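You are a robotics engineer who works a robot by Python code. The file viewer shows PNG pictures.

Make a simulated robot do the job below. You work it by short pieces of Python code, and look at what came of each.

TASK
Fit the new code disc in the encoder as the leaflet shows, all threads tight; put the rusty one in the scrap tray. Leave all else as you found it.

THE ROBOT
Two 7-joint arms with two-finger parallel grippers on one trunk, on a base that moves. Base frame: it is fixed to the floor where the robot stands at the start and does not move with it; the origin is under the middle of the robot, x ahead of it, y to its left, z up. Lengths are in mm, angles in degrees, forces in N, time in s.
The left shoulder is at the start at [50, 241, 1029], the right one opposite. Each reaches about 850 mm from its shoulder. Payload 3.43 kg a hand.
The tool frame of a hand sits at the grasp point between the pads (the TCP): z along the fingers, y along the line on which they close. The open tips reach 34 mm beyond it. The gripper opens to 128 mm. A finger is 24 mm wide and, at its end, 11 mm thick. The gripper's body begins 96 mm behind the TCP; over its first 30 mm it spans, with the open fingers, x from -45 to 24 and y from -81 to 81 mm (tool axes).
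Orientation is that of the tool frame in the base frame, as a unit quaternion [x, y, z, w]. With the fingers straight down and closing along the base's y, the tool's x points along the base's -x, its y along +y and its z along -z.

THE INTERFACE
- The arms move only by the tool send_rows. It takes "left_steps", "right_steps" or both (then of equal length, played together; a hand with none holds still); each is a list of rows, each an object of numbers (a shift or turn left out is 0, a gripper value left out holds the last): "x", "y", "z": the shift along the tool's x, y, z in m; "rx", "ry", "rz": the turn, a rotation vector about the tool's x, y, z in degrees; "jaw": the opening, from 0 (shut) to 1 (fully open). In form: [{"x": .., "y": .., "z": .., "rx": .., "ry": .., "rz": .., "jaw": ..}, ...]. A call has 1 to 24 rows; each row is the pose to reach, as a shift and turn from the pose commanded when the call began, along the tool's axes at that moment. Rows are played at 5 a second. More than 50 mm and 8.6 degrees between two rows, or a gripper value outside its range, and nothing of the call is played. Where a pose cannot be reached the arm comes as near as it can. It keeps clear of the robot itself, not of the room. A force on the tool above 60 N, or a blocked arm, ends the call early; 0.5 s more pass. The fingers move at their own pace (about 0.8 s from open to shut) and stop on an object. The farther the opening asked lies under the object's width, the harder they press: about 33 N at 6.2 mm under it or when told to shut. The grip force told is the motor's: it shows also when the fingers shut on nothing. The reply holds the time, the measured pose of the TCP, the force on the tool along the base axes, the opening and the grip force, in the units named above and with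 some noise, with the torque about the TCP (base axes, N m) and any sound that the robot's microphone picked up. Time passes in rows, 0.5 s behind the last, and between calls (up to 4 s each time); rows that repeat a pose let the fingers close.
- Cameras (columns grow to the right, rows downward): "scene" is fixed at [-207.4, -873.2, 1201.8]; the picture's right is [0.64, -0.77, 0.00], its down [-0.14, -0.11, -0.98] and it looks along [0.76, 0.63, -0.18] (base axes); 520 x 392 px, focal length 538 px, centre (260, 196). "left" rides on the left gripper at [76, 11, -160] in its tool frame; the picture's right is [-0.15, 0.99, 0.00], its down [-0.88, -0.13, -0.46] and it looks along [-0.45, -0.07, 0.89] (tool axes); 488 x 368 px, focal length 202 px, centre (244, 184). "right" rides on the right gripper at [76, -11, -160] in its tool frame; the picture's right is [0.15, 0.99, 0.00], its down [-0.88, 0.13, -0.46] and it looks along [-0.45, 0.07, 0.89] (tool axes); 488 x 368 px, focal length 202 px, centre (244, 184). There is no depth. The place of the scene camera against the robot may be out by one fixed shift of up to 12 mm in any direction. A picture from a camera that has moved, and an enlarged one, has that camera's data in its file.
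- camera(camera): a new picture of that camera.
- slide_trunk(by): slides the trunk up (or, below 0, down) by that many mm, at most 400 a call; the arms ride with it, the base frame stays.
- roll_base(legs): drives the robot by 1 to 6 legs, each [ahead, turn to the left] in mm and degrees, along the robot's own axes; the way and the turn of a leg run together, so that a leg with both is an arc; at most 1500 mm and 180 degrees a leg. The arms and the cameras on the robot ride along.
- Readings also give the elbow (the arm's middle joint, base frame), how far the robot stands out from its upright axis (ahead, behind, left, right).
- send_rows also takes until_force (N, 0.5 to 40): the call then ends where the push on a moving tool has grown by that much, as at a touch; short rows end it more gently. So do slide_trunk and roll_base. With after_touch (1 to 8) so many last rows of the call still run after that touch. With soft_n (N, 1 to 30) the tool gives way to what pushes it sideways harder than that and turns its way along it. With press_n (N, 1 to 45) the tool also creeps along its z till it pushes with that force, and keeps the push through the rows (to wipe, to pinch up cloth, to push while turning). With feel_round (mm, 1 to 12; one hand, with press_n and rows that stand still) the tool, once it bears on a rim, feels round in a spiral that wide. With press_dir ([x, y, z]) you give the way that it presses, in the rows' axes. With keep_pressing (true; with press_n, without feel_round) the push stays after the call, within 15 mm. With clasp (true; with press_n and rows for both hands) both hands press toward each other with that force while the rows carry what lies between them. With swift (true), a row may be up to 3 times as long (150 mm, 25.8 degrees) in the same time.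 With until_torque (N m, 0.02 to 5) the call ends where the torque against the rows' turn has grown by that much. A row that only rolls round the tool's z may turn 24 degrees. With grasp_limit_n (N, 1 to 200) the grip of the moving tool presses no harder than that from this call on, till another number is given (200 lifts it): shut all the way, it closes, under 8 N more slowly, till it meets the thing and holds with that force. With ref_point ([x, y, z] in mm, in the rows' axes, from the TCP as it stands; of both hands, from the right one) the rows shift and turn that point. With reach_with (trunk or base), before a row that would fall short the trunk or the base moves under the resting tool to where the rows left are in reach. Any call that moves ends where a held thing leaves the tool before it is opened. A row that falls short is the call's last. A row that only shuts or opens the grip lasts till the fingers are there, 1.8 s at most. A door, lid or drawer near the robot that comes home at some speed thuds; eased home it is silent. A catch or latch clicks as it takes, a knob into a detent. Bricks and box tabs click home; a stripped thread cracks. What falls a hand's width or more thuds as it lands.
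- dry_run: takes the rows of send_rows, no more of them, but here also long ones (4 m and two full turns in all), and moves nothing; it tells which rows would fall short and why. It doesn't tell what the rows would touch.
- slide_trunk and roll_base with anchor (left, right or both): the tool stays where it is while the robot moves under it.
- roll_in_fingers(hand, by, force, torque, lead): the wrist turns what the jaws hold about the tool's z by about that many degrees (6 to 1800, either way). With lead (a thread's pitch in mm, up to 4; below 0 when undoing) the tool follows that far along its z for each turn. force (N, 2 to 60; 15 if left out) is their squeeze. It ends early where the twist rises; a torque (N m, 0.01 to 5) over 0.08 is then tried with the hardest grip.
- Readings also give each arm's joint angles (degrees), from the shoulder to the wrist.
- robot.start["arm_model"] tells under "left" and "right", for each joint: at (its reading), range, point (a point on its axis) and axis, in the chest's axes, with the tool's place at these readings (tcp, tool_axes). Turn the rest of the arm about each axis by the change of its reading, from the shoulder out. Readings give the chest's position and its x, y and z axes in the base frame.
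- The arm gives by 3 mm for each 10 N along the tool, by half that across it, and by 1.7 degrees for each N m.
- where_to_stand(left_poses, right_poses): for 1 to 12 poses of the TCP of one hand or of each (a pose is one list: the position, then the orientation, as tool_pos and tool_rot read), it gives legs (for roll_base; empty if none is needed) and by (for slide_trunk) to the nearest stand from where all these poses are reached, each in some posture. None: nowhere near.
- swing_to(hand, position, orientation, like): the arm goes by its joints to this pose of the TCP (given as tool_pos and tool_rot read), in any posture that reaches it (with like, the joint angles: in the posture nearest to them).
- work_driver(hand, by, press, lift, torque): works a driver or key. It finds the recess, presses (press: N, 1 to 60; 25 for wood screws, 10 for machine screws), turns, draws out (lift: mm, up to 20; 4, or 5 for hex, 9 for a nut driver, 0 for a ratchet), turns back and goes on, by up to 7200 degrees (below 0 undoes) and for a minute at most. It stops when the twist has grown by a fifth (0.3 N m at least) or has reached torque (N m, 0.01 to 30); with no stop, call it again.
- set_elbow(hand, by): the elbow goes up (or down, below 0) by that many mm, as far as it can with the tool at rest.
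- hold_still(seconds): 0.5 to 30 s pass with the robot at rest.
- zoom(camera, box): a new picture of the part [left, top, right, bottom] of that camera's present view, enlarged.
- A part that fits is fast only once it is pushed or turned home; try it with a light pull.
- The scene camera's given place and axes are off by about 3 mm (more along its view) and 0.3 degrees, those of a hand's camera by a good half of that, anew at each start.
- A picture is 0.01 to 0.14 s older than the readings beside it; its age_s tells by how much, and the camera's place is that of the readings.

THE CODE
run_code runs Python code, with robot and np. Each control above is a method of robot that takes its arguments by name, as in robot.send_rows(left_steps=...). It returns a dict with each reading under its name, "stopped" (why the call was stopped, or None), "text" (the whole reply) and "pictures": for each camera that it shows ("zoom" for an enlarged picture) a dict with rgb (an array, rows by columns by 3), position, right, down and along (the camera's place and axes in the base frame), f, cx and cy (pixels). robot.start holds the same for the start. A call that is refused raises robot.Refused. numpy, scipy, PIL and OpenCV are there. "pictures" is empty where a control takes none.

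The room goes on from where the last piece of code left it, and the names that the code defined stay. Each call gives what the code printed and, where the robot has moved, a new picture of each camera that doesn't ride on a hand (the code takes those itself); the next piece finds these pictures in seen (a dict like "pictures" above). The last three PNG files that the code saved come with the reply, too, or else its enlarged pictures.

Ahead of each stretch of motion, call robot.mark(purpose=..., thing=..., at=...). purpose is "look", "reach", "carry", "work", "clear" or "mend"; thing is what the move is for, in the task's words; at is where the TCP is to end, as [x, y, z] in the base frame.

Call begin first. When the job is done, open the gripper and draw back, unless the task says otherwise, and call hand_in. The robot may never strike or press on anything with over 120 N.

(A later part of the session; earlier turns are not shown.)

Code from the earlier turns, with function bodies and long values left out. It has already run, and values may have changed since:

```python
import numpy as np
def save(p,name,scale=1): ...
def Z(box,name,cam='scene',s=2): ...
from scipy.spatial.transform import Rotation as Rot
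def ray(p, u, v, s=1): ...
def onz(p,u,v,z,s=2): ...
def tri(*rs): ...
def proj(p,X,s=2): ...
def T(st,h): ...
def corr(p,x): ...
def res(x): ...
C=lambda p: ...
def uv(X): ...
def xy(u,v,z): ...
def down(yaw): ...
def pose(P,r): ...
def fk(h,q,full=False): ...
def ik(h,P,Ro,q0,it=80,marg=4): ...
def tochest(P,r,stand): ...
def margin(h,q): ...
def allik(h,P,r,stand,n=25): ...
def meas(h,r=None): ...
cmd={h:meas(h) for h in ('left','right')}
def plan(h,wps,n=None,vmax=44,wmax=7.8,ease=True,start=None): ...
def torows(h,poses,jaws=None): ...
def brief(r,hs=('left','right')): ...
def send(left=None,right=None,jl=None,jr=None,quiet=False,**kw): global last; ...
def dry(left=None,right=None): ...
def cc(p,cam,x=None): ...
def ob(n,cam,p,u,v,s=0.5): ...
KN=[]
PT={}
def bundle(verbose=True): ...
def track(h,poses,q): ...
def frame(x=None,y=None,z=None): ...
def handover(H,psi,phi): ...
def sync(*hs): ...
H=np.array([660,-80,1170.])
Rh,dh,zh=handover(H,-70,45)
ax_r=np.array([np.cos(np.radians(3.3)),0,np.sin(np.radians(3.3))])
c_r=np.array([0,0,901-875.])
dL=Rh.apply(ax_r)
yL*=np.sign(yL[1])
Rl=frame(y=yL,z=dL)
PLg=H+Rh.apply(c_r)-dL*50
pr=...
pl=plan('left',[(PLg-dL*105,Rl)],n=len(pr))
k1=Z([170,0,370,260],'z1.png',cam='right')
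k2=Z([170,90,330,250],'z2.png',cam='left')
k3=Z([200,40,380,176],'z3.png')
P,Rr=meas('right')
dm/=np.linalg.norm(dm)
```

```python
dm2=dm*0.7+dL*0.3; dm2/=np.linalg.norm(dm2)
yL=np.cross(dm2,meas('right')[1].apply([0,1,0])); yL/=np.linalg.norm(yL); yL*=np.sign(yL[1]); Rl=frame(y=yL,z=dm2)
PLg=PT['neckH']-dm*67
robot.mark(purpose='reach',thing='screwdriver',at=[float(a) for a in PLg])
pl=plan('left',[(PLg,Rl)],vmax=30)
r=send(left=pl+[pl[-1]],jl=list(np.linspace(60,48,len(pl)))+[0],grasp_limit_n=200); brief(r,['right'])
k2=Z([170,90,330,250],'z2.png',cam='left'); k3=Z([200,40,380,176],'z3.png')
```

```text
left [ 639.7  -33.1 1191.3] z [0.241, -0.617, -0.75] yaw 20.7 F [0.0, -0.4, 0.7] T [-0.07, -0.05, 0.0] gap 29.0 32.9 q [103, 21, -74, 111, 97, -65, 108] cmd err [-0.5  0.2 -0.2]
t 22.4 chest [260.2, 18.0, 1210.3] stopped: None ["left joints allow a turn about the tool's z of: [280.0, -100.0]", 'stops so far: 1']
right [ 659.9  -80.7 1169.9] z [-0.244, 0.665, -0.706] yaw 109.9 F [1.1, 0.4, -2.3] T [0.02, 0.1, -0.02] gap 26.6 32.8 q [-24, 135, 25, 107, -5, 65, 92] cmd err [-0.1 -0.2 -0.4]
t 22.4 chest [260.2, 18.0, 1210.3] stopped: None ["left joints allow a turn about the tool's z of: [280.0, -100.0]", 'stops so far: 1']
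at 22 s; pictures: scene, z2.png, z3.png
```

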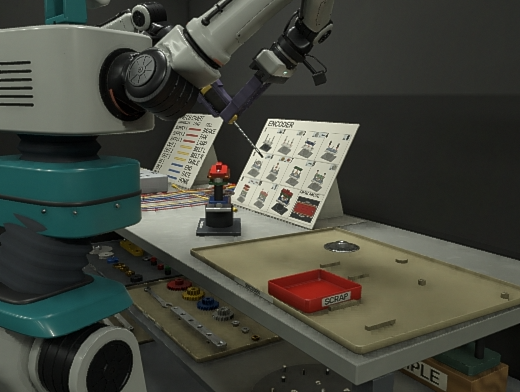

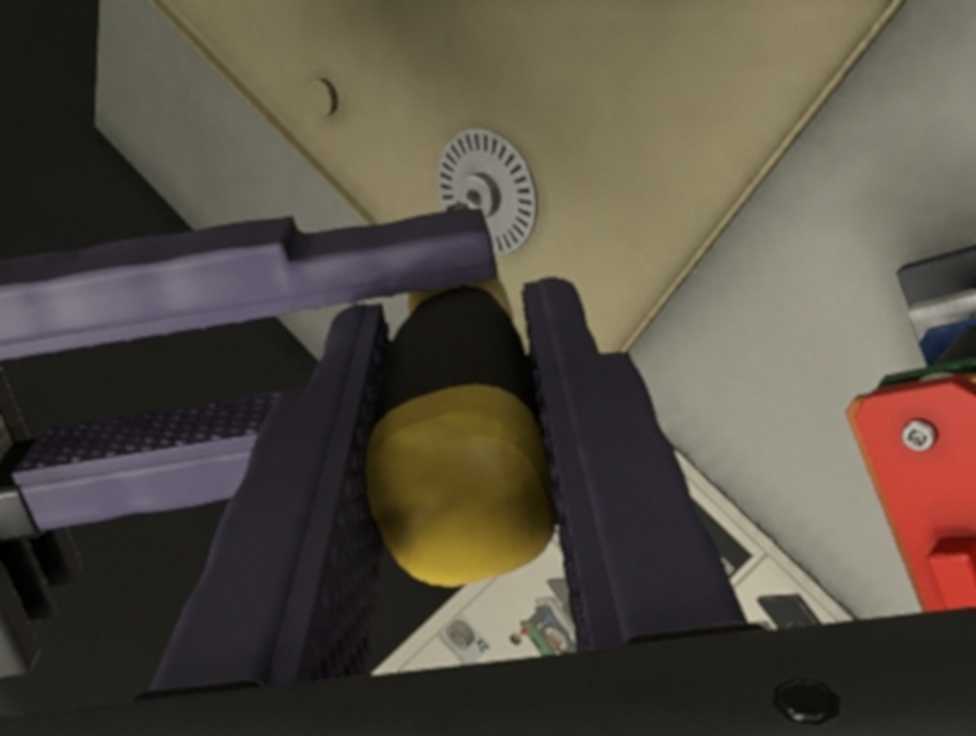

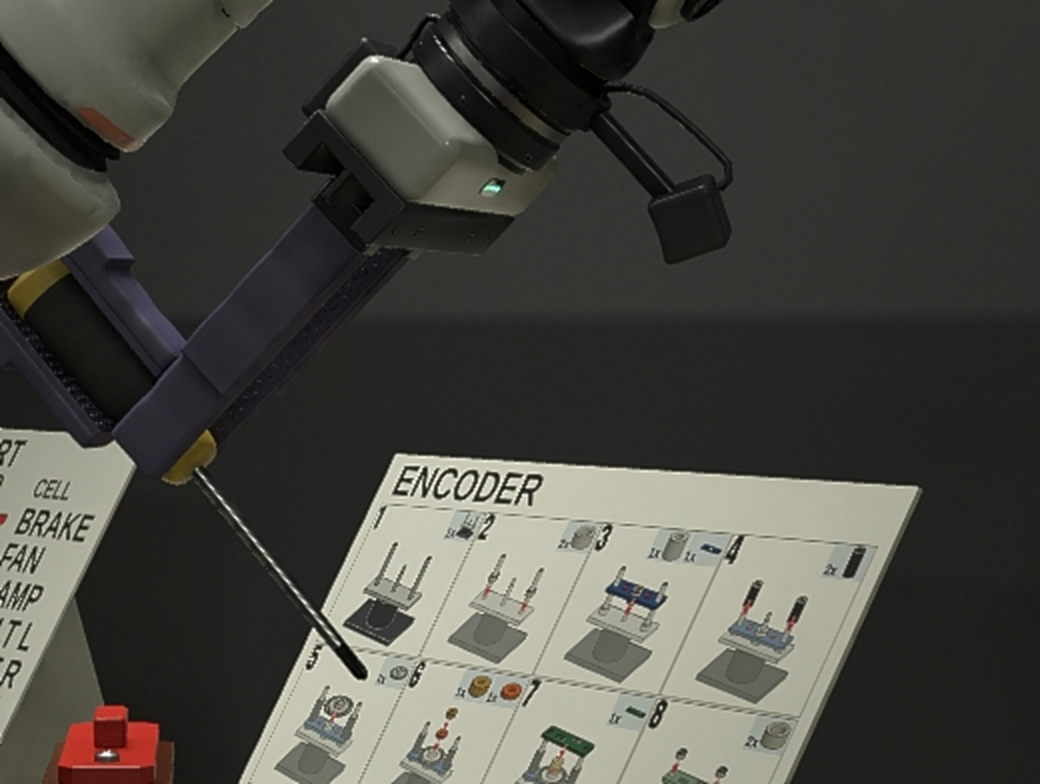

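```python
sync(); HAND={'left':meas('left'),'right':meas('right')}
Pr,Rr=cmd['right']; back=Pr-Rr.apply([0,0,115])
robot.mark(purpose='clear',thing='screwdriver',at=[float(a) for a in back])
pr=plan('right',[(back,Rr)],vmax=35)
r=send(right=[(Pr,Rr)]+pr,jr=[52]*(len(pr)+1)); sync()
tgt=PT['near']+[0,0,168.5+22]
robot.mark(purpose='carry',thing='screwdriver',at=[float(a) for a in tgt])
pl=plan('left',[(tgt,down(5))],vmax=35,wmax=6)
r=send(left=pl); sync()
m1=Z([215,105,275,150],'z1.png',cam='left'); m2=Z([190,125,260,178],'z2.png'); m3=Z([120,20,320,170],'z3.png',cam='right')
```

```text
right [ 688.1 -156.1 1251.2] z [-0.247, 0.665, -0.705] yaw 110.0 F [0.2, -0.2, -0.1] T [-0.02, -0.04, -0.02] gap 52.0 0.1 q [-19, 133, 23, 89, -5, 87, 92] cmd err [0.1 1.  0.1]
t 24.4 chest [260.3, 18.0, 1210.3] stopped: None ["right joints allow a turn about the tool's z of: [90.0, -290.0]", 'stops so far: 1']
left [ 706.2   25.3 1209.5] z [0.008, 0.0, -1.0] yaw 5.0 F [0.6, 0.3, 0.0] T [-0.01, -0.01, 0.02] gap 29.0 33.1 q [116, -4, -81, 61, 110, -107, 66] cmd err [-0.6  0.4  0.7]
t 26.3 chest [260.0, 19.2, 1212.1] stopped: None ["left joints allow a turn about the tool's z of: [240.0, -110.0]", 'stops so far: 1']
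at 26 s; pictures: scene, z1.png, z2.png, z3.png
```

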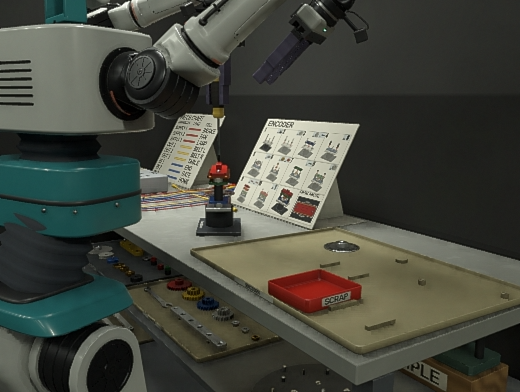

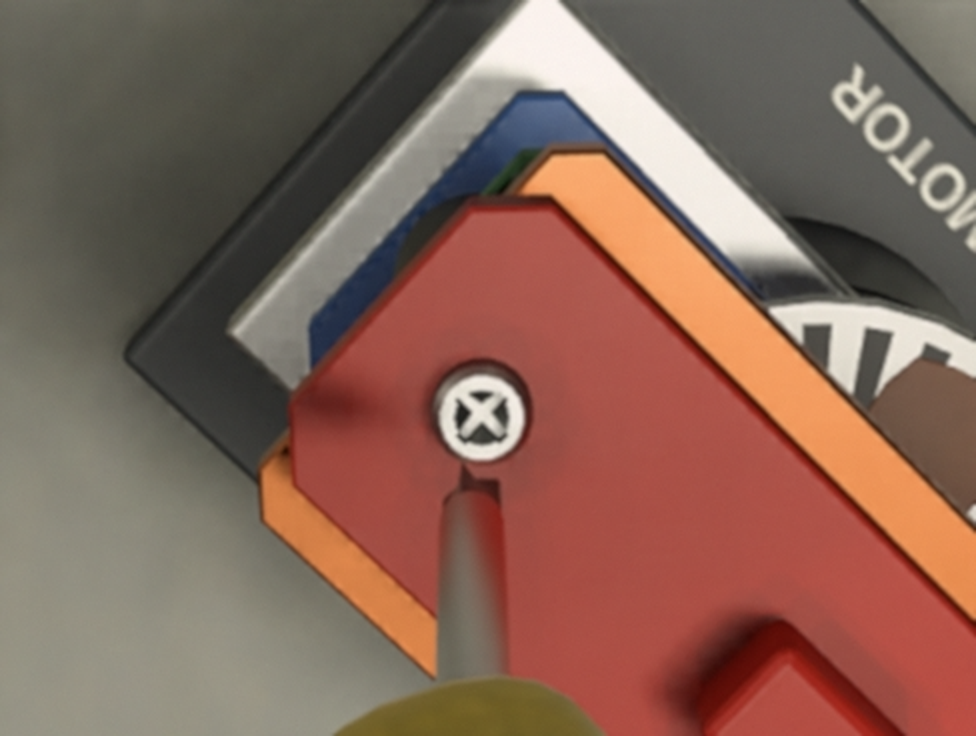

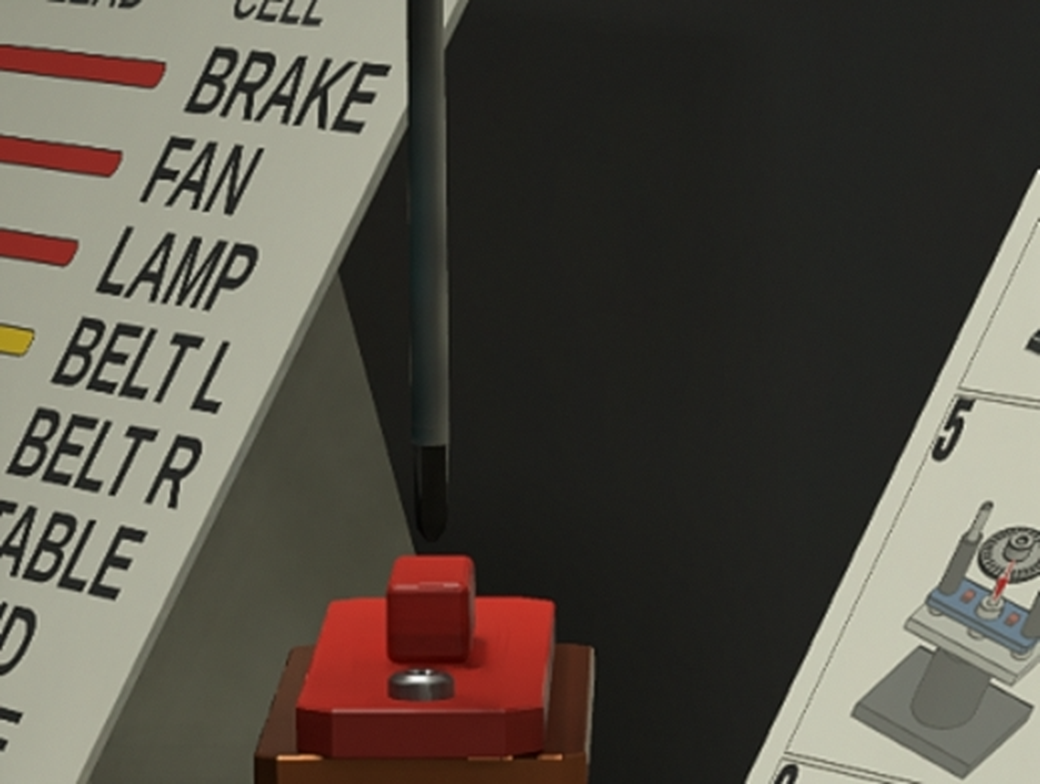

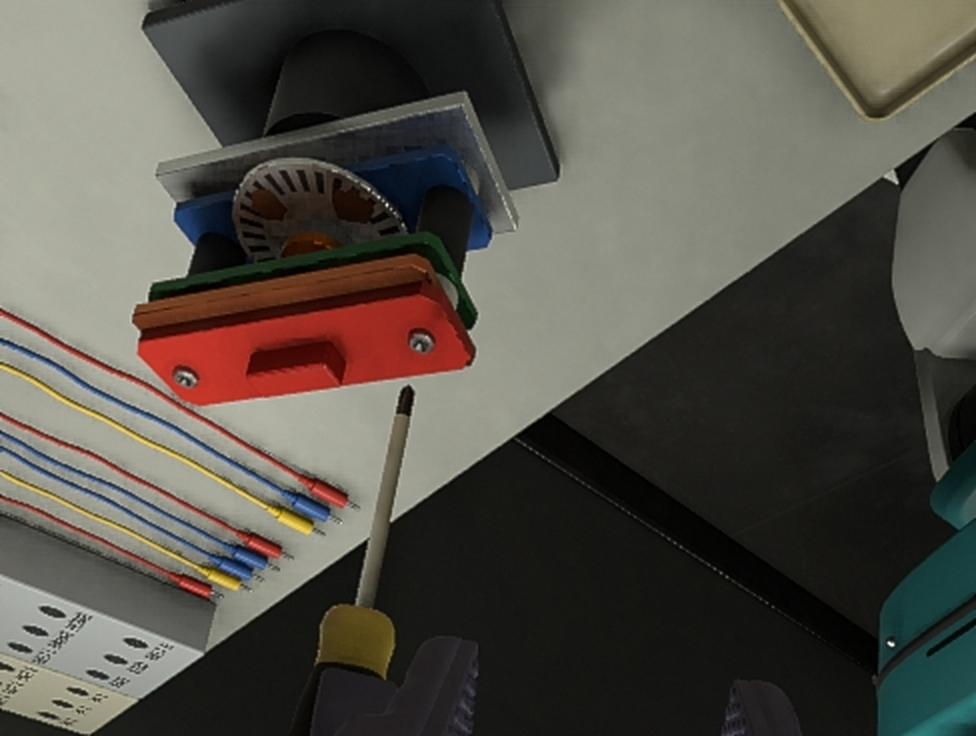

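```python
m4=Z([185,75,225,115],'z3.png',cam='right')
```

```text
at 26 s; pictures: z3.png
```

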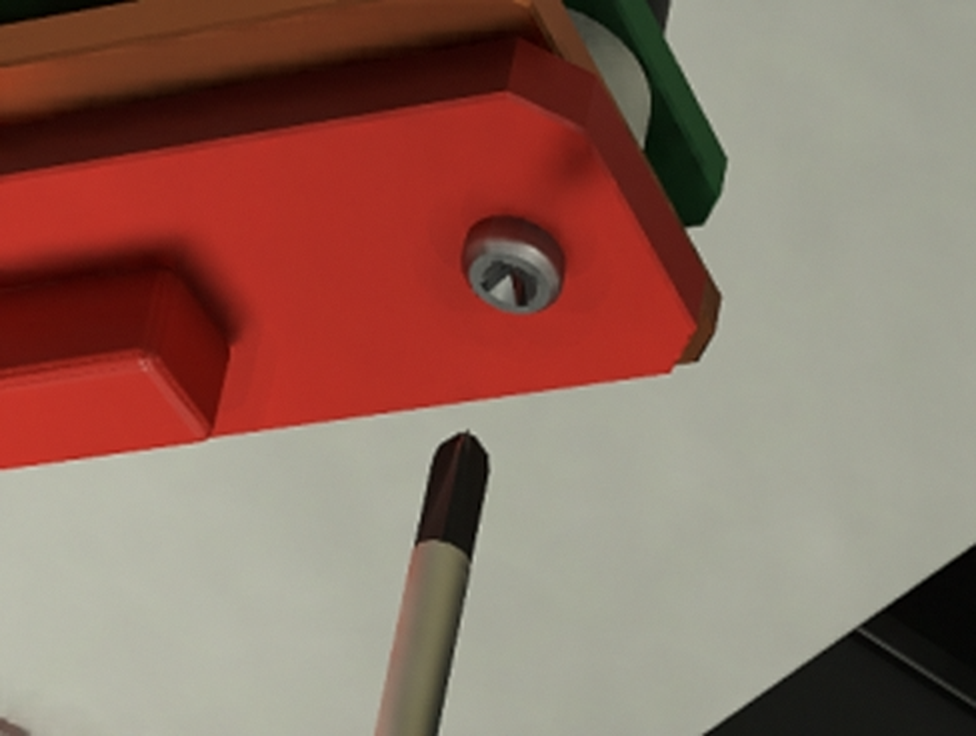

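```python
def T3(*a): return tri(*[ray(cc(p,cam),u,v,2) for cam,p,u,v in a])
tip=T3(('right',m4,468,434),('scene',m2,431,541)); scr=T3(('right',m4,512,282),('scene',m2,422,673))
print(tip,scr,tip[0]-scr[0])
print(onz(cc(m1,'left'),481,414,scr[0][2]), onz(cc(m1,'left'),470,480,tip[0][2]))
P,Rr=meas('left'); print('tip in tool',Rr.inv().apply(tip[0]-P), Rr.inv().apply(onz(cc(m1,'left'),470,480,tip[0][2])-P))
print('neck',T3(('right',m3,364,606),('scene',seen['scene'],436,236)))
```

```text
(array([ 709.7,   25.6, 1040.1]), [0.4289332943412307, 0.42893329434154714]) (array([ 708.3,   26.7, 1018.5]), [0.4655030861496088, 0.46550308614945307]) [ 1.4 -1.  21.6]
[ 706.5   25.8 1018.5] [ 708.1   24.4 1040.1]
tip in tool [ -2.2   0.1 169.4] [ -0.5  -1.  169.4]
neck (array([ 709.2,   25. , 1141.9]), [1.896744152734716, 1.8967441527346502])
at 26 s; pictures: none, as the robot has not moved
```

```python
P,Rr=meas('left'); tipw=P+Rr.apply([-0.8,-0.8,169.4]); SN=tipw-np.array([1.5,-1.2,21.6]); print(SN)
TIP=np.array([-0.8,-0.8,169.4]); Rv=down(5)
tgt=SN+[0,0,6]-Rv.apply(TIP)
robot.mark(purpose='work',thing='near cover screw',at=[float(a) for a in tgt])
r=send(left=plan('left',[(tgt,Rv)],vmax=10)); sync()
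r=robot.work_driver(hand='left',by=-1080,press=10,lift=4); last=r; brief(r,['left']); sync()
m2=Z([190,135,260,188],'z2.png'); m4=Z([175,65,235,115],'z3.png',cam='right')
```

```text
[ 706.9   25.8 1018.5]
left [ 705.8   27.3 1192.7] z [-0.004, 0.002, -1.0] yaw 4.8 F [0.7, -0.1, -0.8] T [-0.02, -0.01, -0.01] gap 29.0 33.0 q [114, -3, -82, 64, 109, -106, 67] cmd err [-0.3  0.7 -1.2]
t 27.0 chest [260.1, 19.3, 1212.1] stopped: None ["left joints allow a turn about the tool's z of: [240.0, -110.0]", 'stops so far: 1']
left [ 709.9   26.3 1192.1] z [-0.008, -0.015, -1.0] yaw 86.4 F [0.5, -0.2, -0.9] T [-0.02, 0.0, 0.0] gap 29.0 32.9 q [122, -2, -95, 62, 122, -98, 144] cmd err [ 4.1 -1.  -0.6]
t 89.5 chest [259.6, 19.2, 1211.1] stopped: None ['stops so far: 1', 'turned: -1058.0']
at 90 s; pictures: scene, z2.png, z3.png
```

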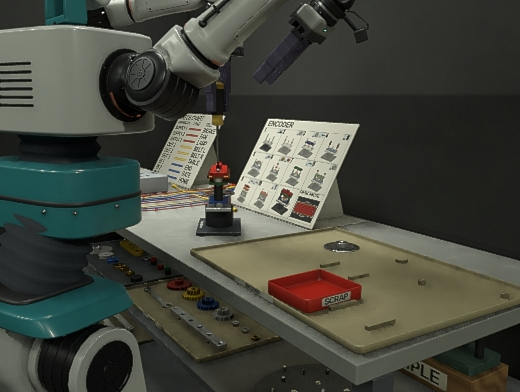

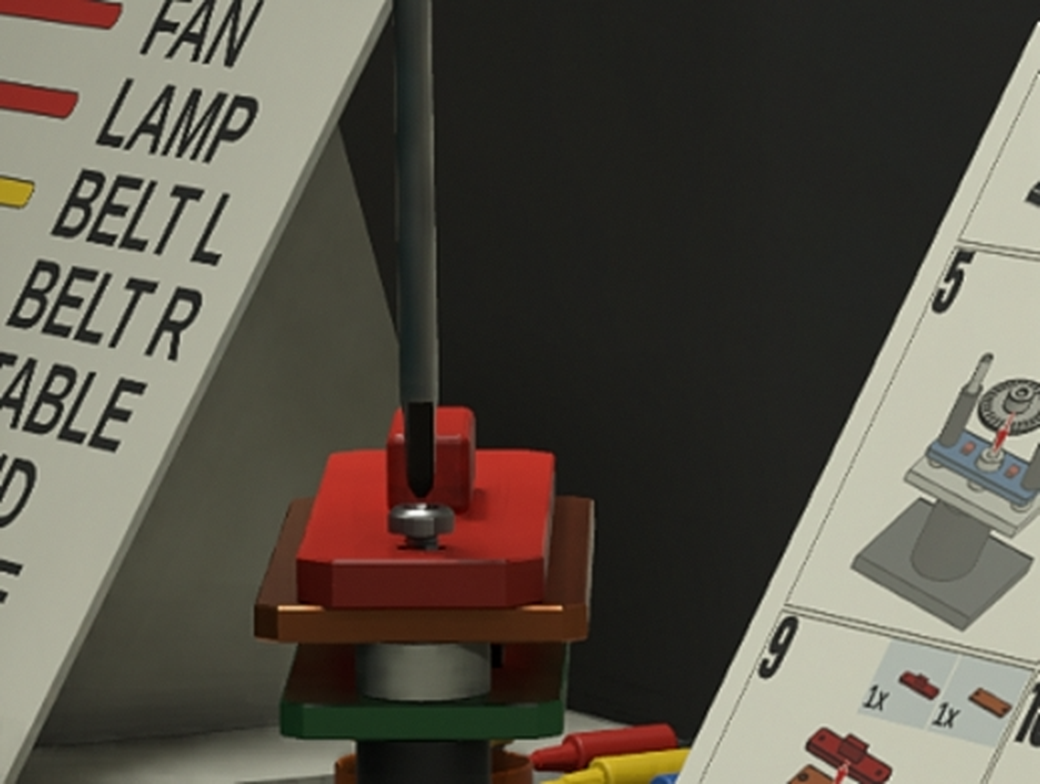

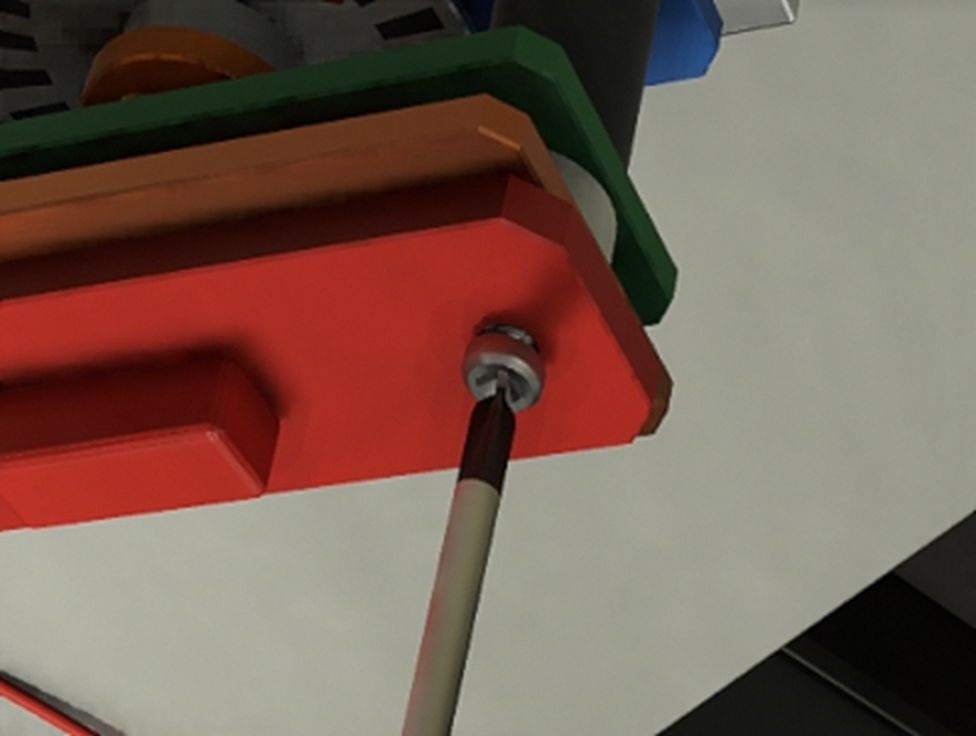

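```python
def head_near(m2,u,v):
    o,d=ray(cc(m2,'scene'),u,v,2); t=((PT['near']-o)[:2]@d[:2])/(d[:2]@d[:2]); return o+d*t
print(head_near(m2,421,508),head_near(m2,421,498))
def upright(h,lift,tipv):
    P,Rr=meas(h); xx=Rr.apply([-1,0,0]); Rv=down(np.degrees(np.arctan2(xx[1],xx[0])))
    return P+Rr.apply(tipv)+[0,0,lift]-Rv.apply(tipv),Rv
r=send(left=[upright('left',2.5,TIP)],quiet=True); sync()
r=robot.work_driver(hand='left',by=-1080,press=10,lift=4); last=r; brief(r,['left']); sync()
m2=Z([190,135,260,188],'z2.png'); m4=Z([175,65,235,115],'z3.png',cam='right')
```

```text
[ 706.9   24.9 1021.3] [ 706.9   24.9 1022.9]
left [ 708.8   25.6 1195.8] z [-0.008, -0.016, -1.0] yaw 76.5 F [0.2, 1.7, -0.9] T [-0.01, -0.01, 0.0] gap 29.0 32.4 q [123, -2, -97, 63, 124, -97, 134] cmd err [ 1.3  2.  -0.4]
t 147.3 chest [259.4, 18.7, 1214.4] stopped: None ['stops so far: 1', 'turned: -443.0']
at 147 s; pictures: scene, z2.png, z3.png
```

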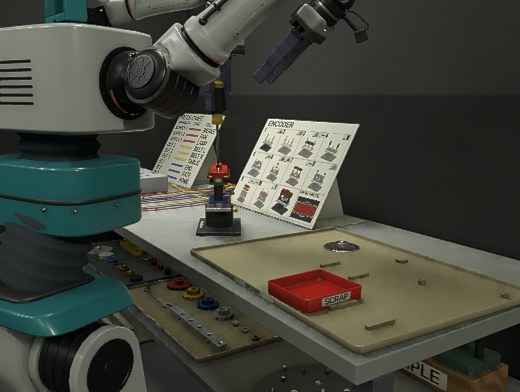

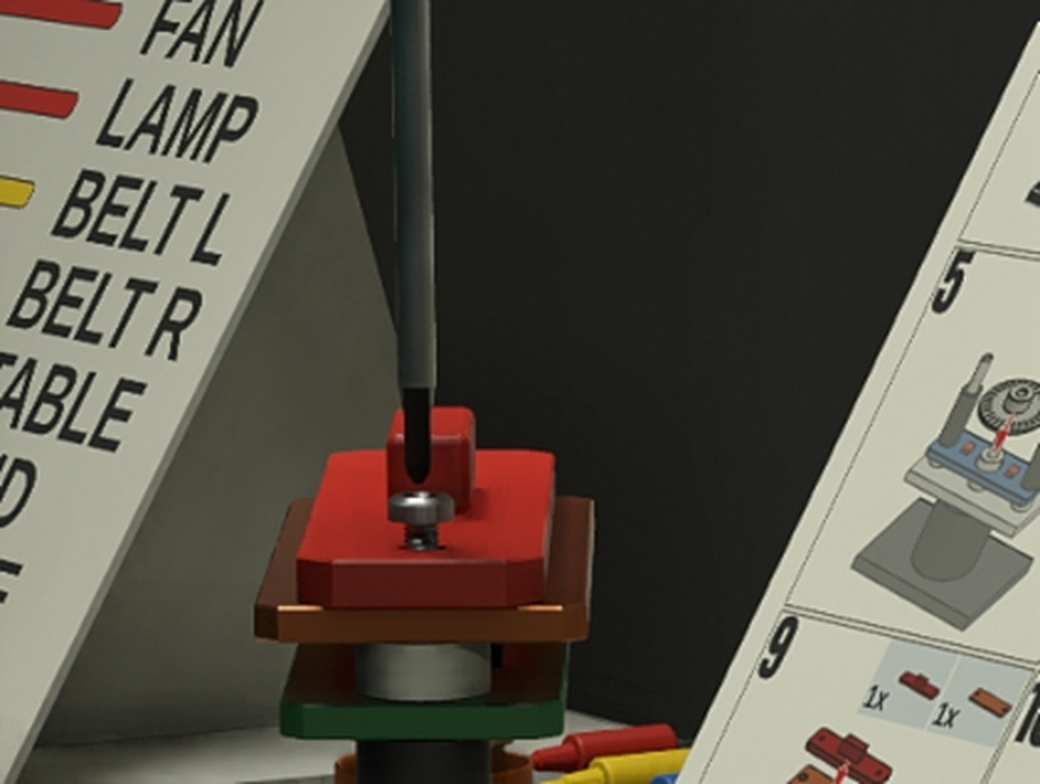

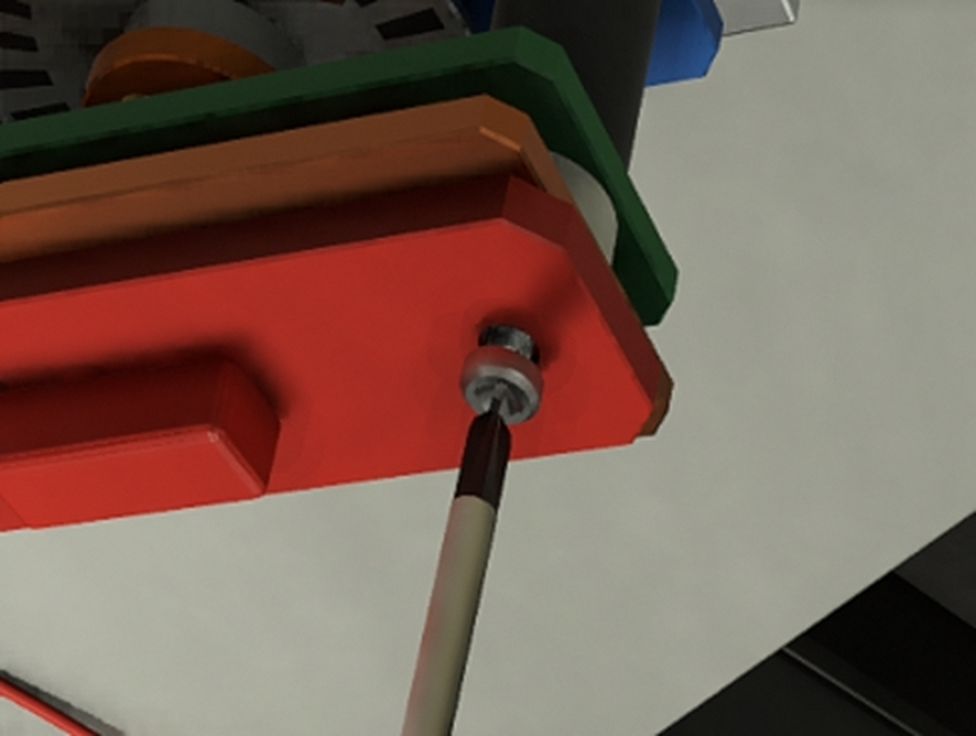

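```python
print(head_near(m2,421,496))
def over(S,hz,yaw,gap=4.5):
    Rv=down(yaw); return np.array([S[0],S[1],hz+gap])-Rv.apply(TIP),Rv
r=send(left=plan('left',[over(SN,1023.2,0)])); sync()
m4=Z([175,65,235,115],'z1.png',cam='right')
r=robot.work_driver(hand='left',by=-1080,press=10,lift=4); last=r; brief(r,['left']); sync()
m2=Z([190,135,260,188],'z2.png'); m4=Z([175,65,235,115],'z3.png',cam='right')
```

```text
[ 706.9   24.9 1023.3]
left [ 705.2   28.2 1196.2] z [0.002, 0.004, -1.0] yaw 0.2 F [-0.1, -0.2, -1.0] T [-0.05, 0.02, -0.03] gap 29.0 32.7 q [118, -2, -88, 64, 115, -103, 61] cmd err [-0.9  1.6 -0.9]
t 150.2 chest [259.4, 18.8, 1214.7] stopped: None ["left joints allow a turn about the tool's z of: [230.0, -130.0]", 'stops so far: 1']
left [ 709.    25.5 1195.9] z [-0.004, -0.011, -1.0] yaw 75.6 F [0.8, -0.7, -0.8] T [-0.04, -0.02, -0.03] gap 29.0 32.9 q [123, -3, -96, 62, 124, -98, 133] cmd err [ 3.8 -2.7 -0.3]
t 203.3 chest [259.7, 17.6, 1207.4] stopped: it comes no further out ['stops so far: 1', 'turned: -533.0', 'stopped: it comes no further out']
at 203 s; pictures: scene, z1.png, z2.png, z3.png
```

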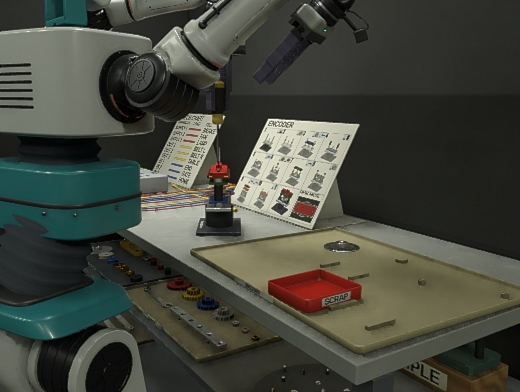

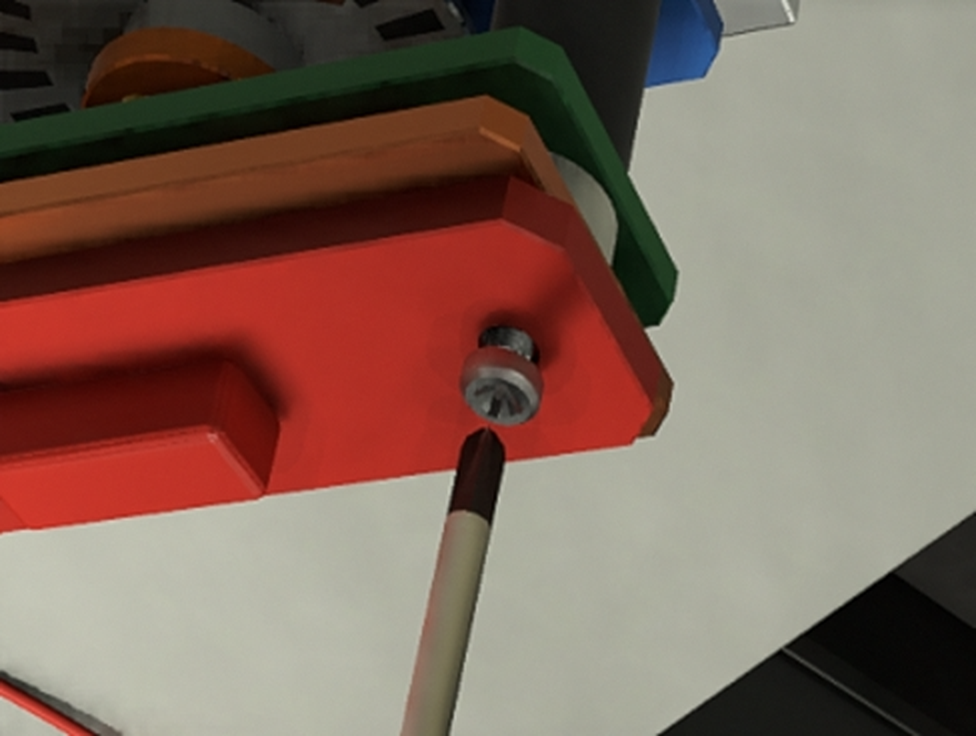

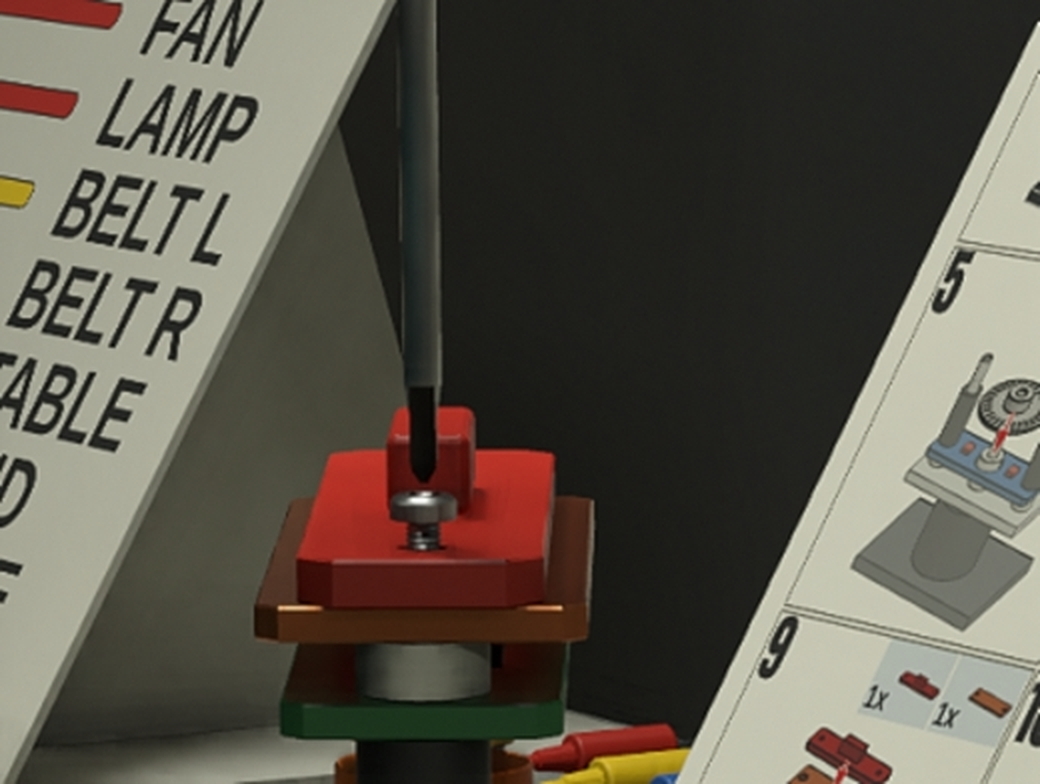

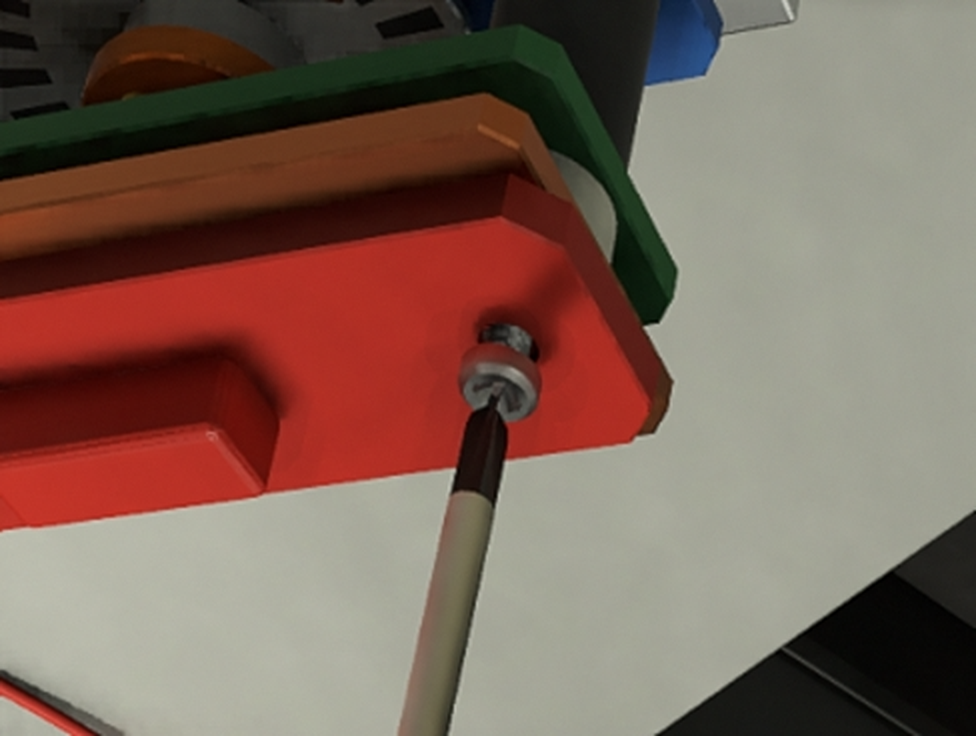

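```python
SF=SN+(PT['far']-PT['near']); SF[2]=1018.4
t1=over(SF,1018.4,0,8)
robot.mark(purpose='work',thing='far cover screw',at=[float(a) for a in t1[0]])
P0=cmd['left'][0]
pl=plan('left',[(P0*0.92+t1[0]*0.08+[0,0,18],down(62)),(P0*0.12+t1[0]*0.88+[0,0,18],down(12)),t1])
dry(left=pl)
r=send(left=pl); sync()
m1=Z([215,105,275,150],'z1.png',cam='left'); m4=Z([135,75,185,115],'z3.png',cam='right');m2=Z([190,135,260,188],'z2.png')
```

```text
every row is in reach
left [ 792.2  106.6 1194.3] z [-0.002, -0.0, -1.0] yaw 0.1 F [-0.8, -0.1, -1.3] T [0.03, 0.02, 0.01] gap 29.0 33.1 q [115, -3, -91, 41, 109, -107, 38] cmd err [ 0.8  0.3 -1.5]
t 205.9 chest [259.8, 18.5, 1208.6] stopped: None ["left joints allow a turn about the tool's z of: [210.0, -140.0]", 'stops so far: 1']
at 206 s; pictures: scene, z1.png, z3.png, z2.png
```

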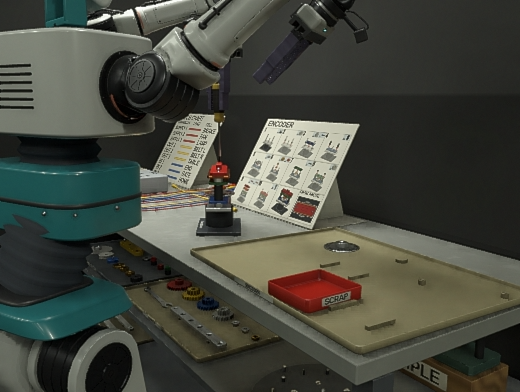

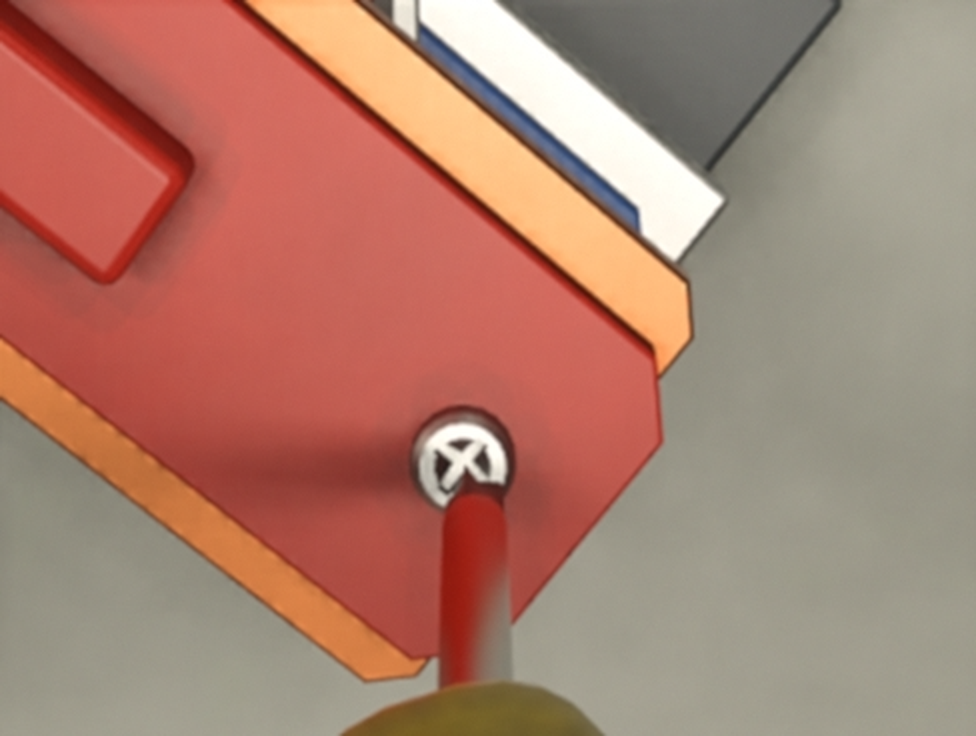

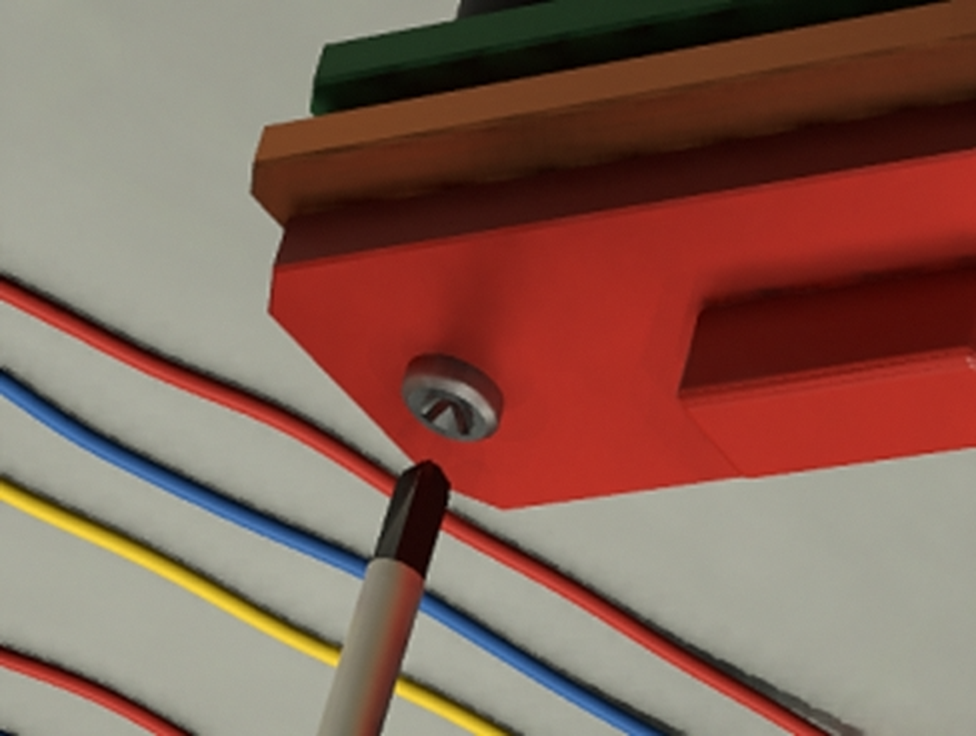

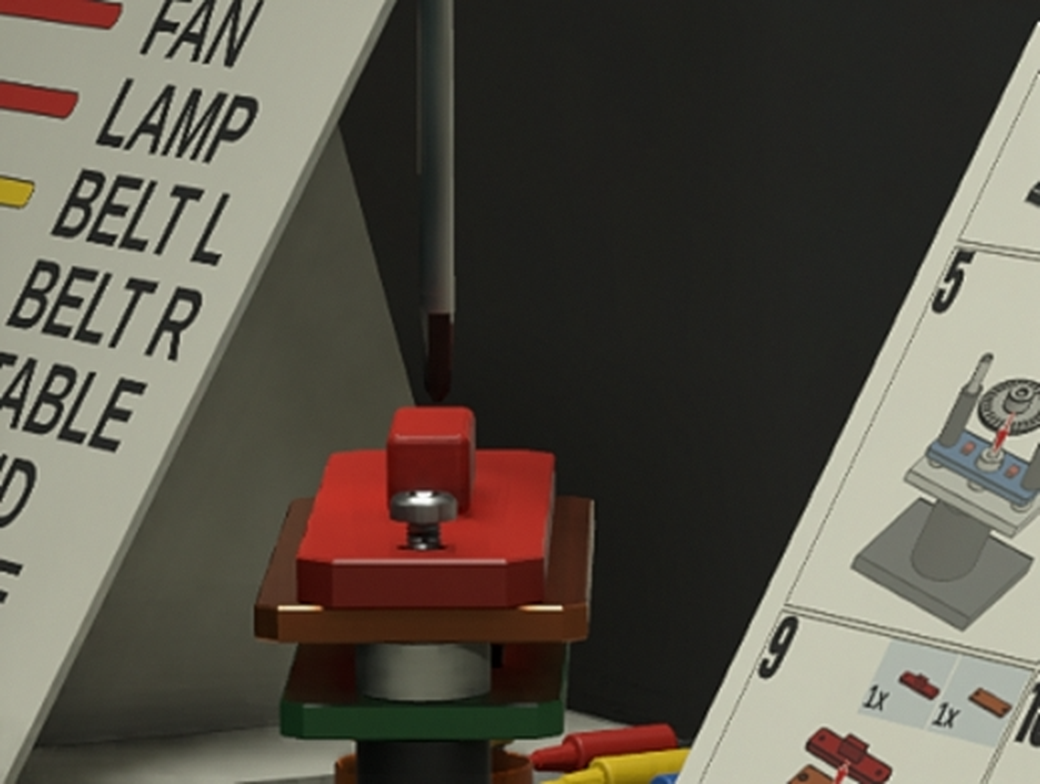

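```python
r=robot.work_driver(hand='left',by=-2160,press=10,lift=4); last=r; brief(r,['left']); sync()
m4=Z([135,75,185,115],'z3.png',cam='right');m2=Z([190,135,260,188],'z2.png')
```

```text
left [ 792.8  106.1 1192.8] z [-0.0, -0.021, -1.0] yaw 96.0 F [0.8, 0.3, -1.3] T [0.02, 0.0, 0.0] gap 29.0 33.2 q [104, -4, -64, 42, 82, -116, 136] cmd err [ 0.6 -0.5 -1.5]
t 268.3 chest [259.3, 18.6, 1212.8] stopped: None ['stops so far: 1', 'turned: -978.0']
at 268 s; pictures: scene, z3.png, z2.png
```

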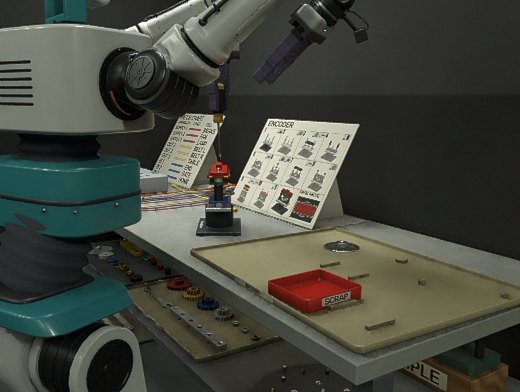

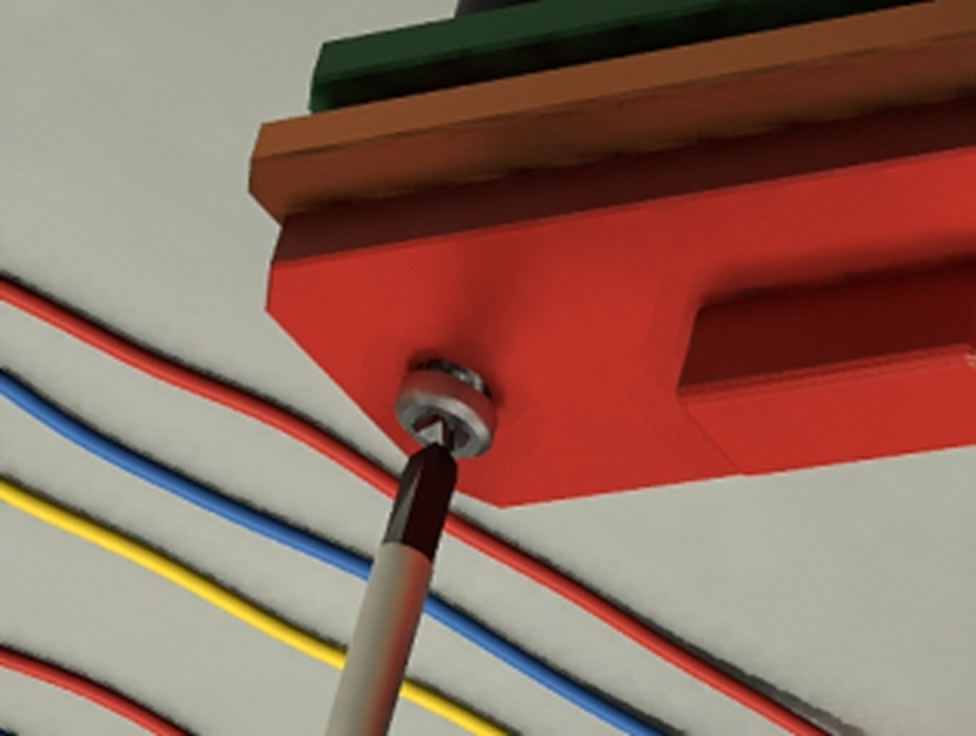

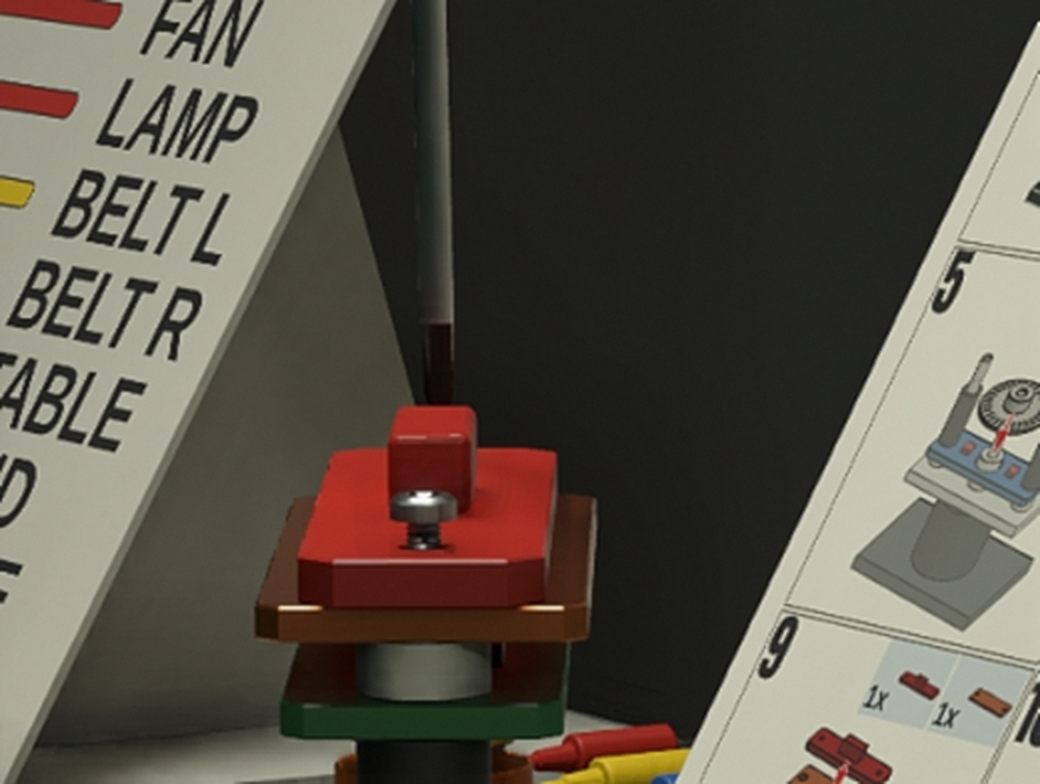

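```python
P,Rr=meas('left'); tw=P+Rr.apply(TIP); print(tw,SF)
SF[:2]=(SF[:2]+tw[:2])/2
r=send(left=plan('left',[over(SF,1021,5)])); sync()
r=robot.work_driver(hand='left',by=-1080,press=10,lift=4); last=r; brief(r,['left']); sync()
m4=Z([135,75,185,115],'z3.png',cam='right');m2=Z([190,135,260,188],'z2.png')
```

```text
[ 793.5  103.4 1023.4] [ 792.2  105.5 1018.4]
left [ 792.8  105.3 1195.3] z [0.0, 0.0, -1.0] yaw 4.9 F [0.0, -0.4, -1.2] T [0.02, 0.0, 0.01] gap 29.0 33.1 q [110, -4, -76, 40, 94, -112, 44] cmd err [0.9 0.1 0.4]
t 271.3 chest [259.9, 19.5, 1208.1] stopped: None ["left joints allow a turn about the tool's z of: [210.0, -130.0]", 'stops so far: 1']
left [ 794.3  104.4 1194.5] z [-0.002, -0.02, -1.0] yaw 97.0 F [0.4, 0.2, -0.3] T [-0.01, -0.02, 0.0] gap 29.0 33.1 q [106, -6, -65, 39, 83, -116, 136] cmd err [ 1.5 -0.9 -0.8]
t 328.6 chest [259.3, 18.4, 1207.2] stopped: None ['stops so far: 1', 'turned: -393.0']
at 329 s; pictures: scene, z3.png, z2.png
```

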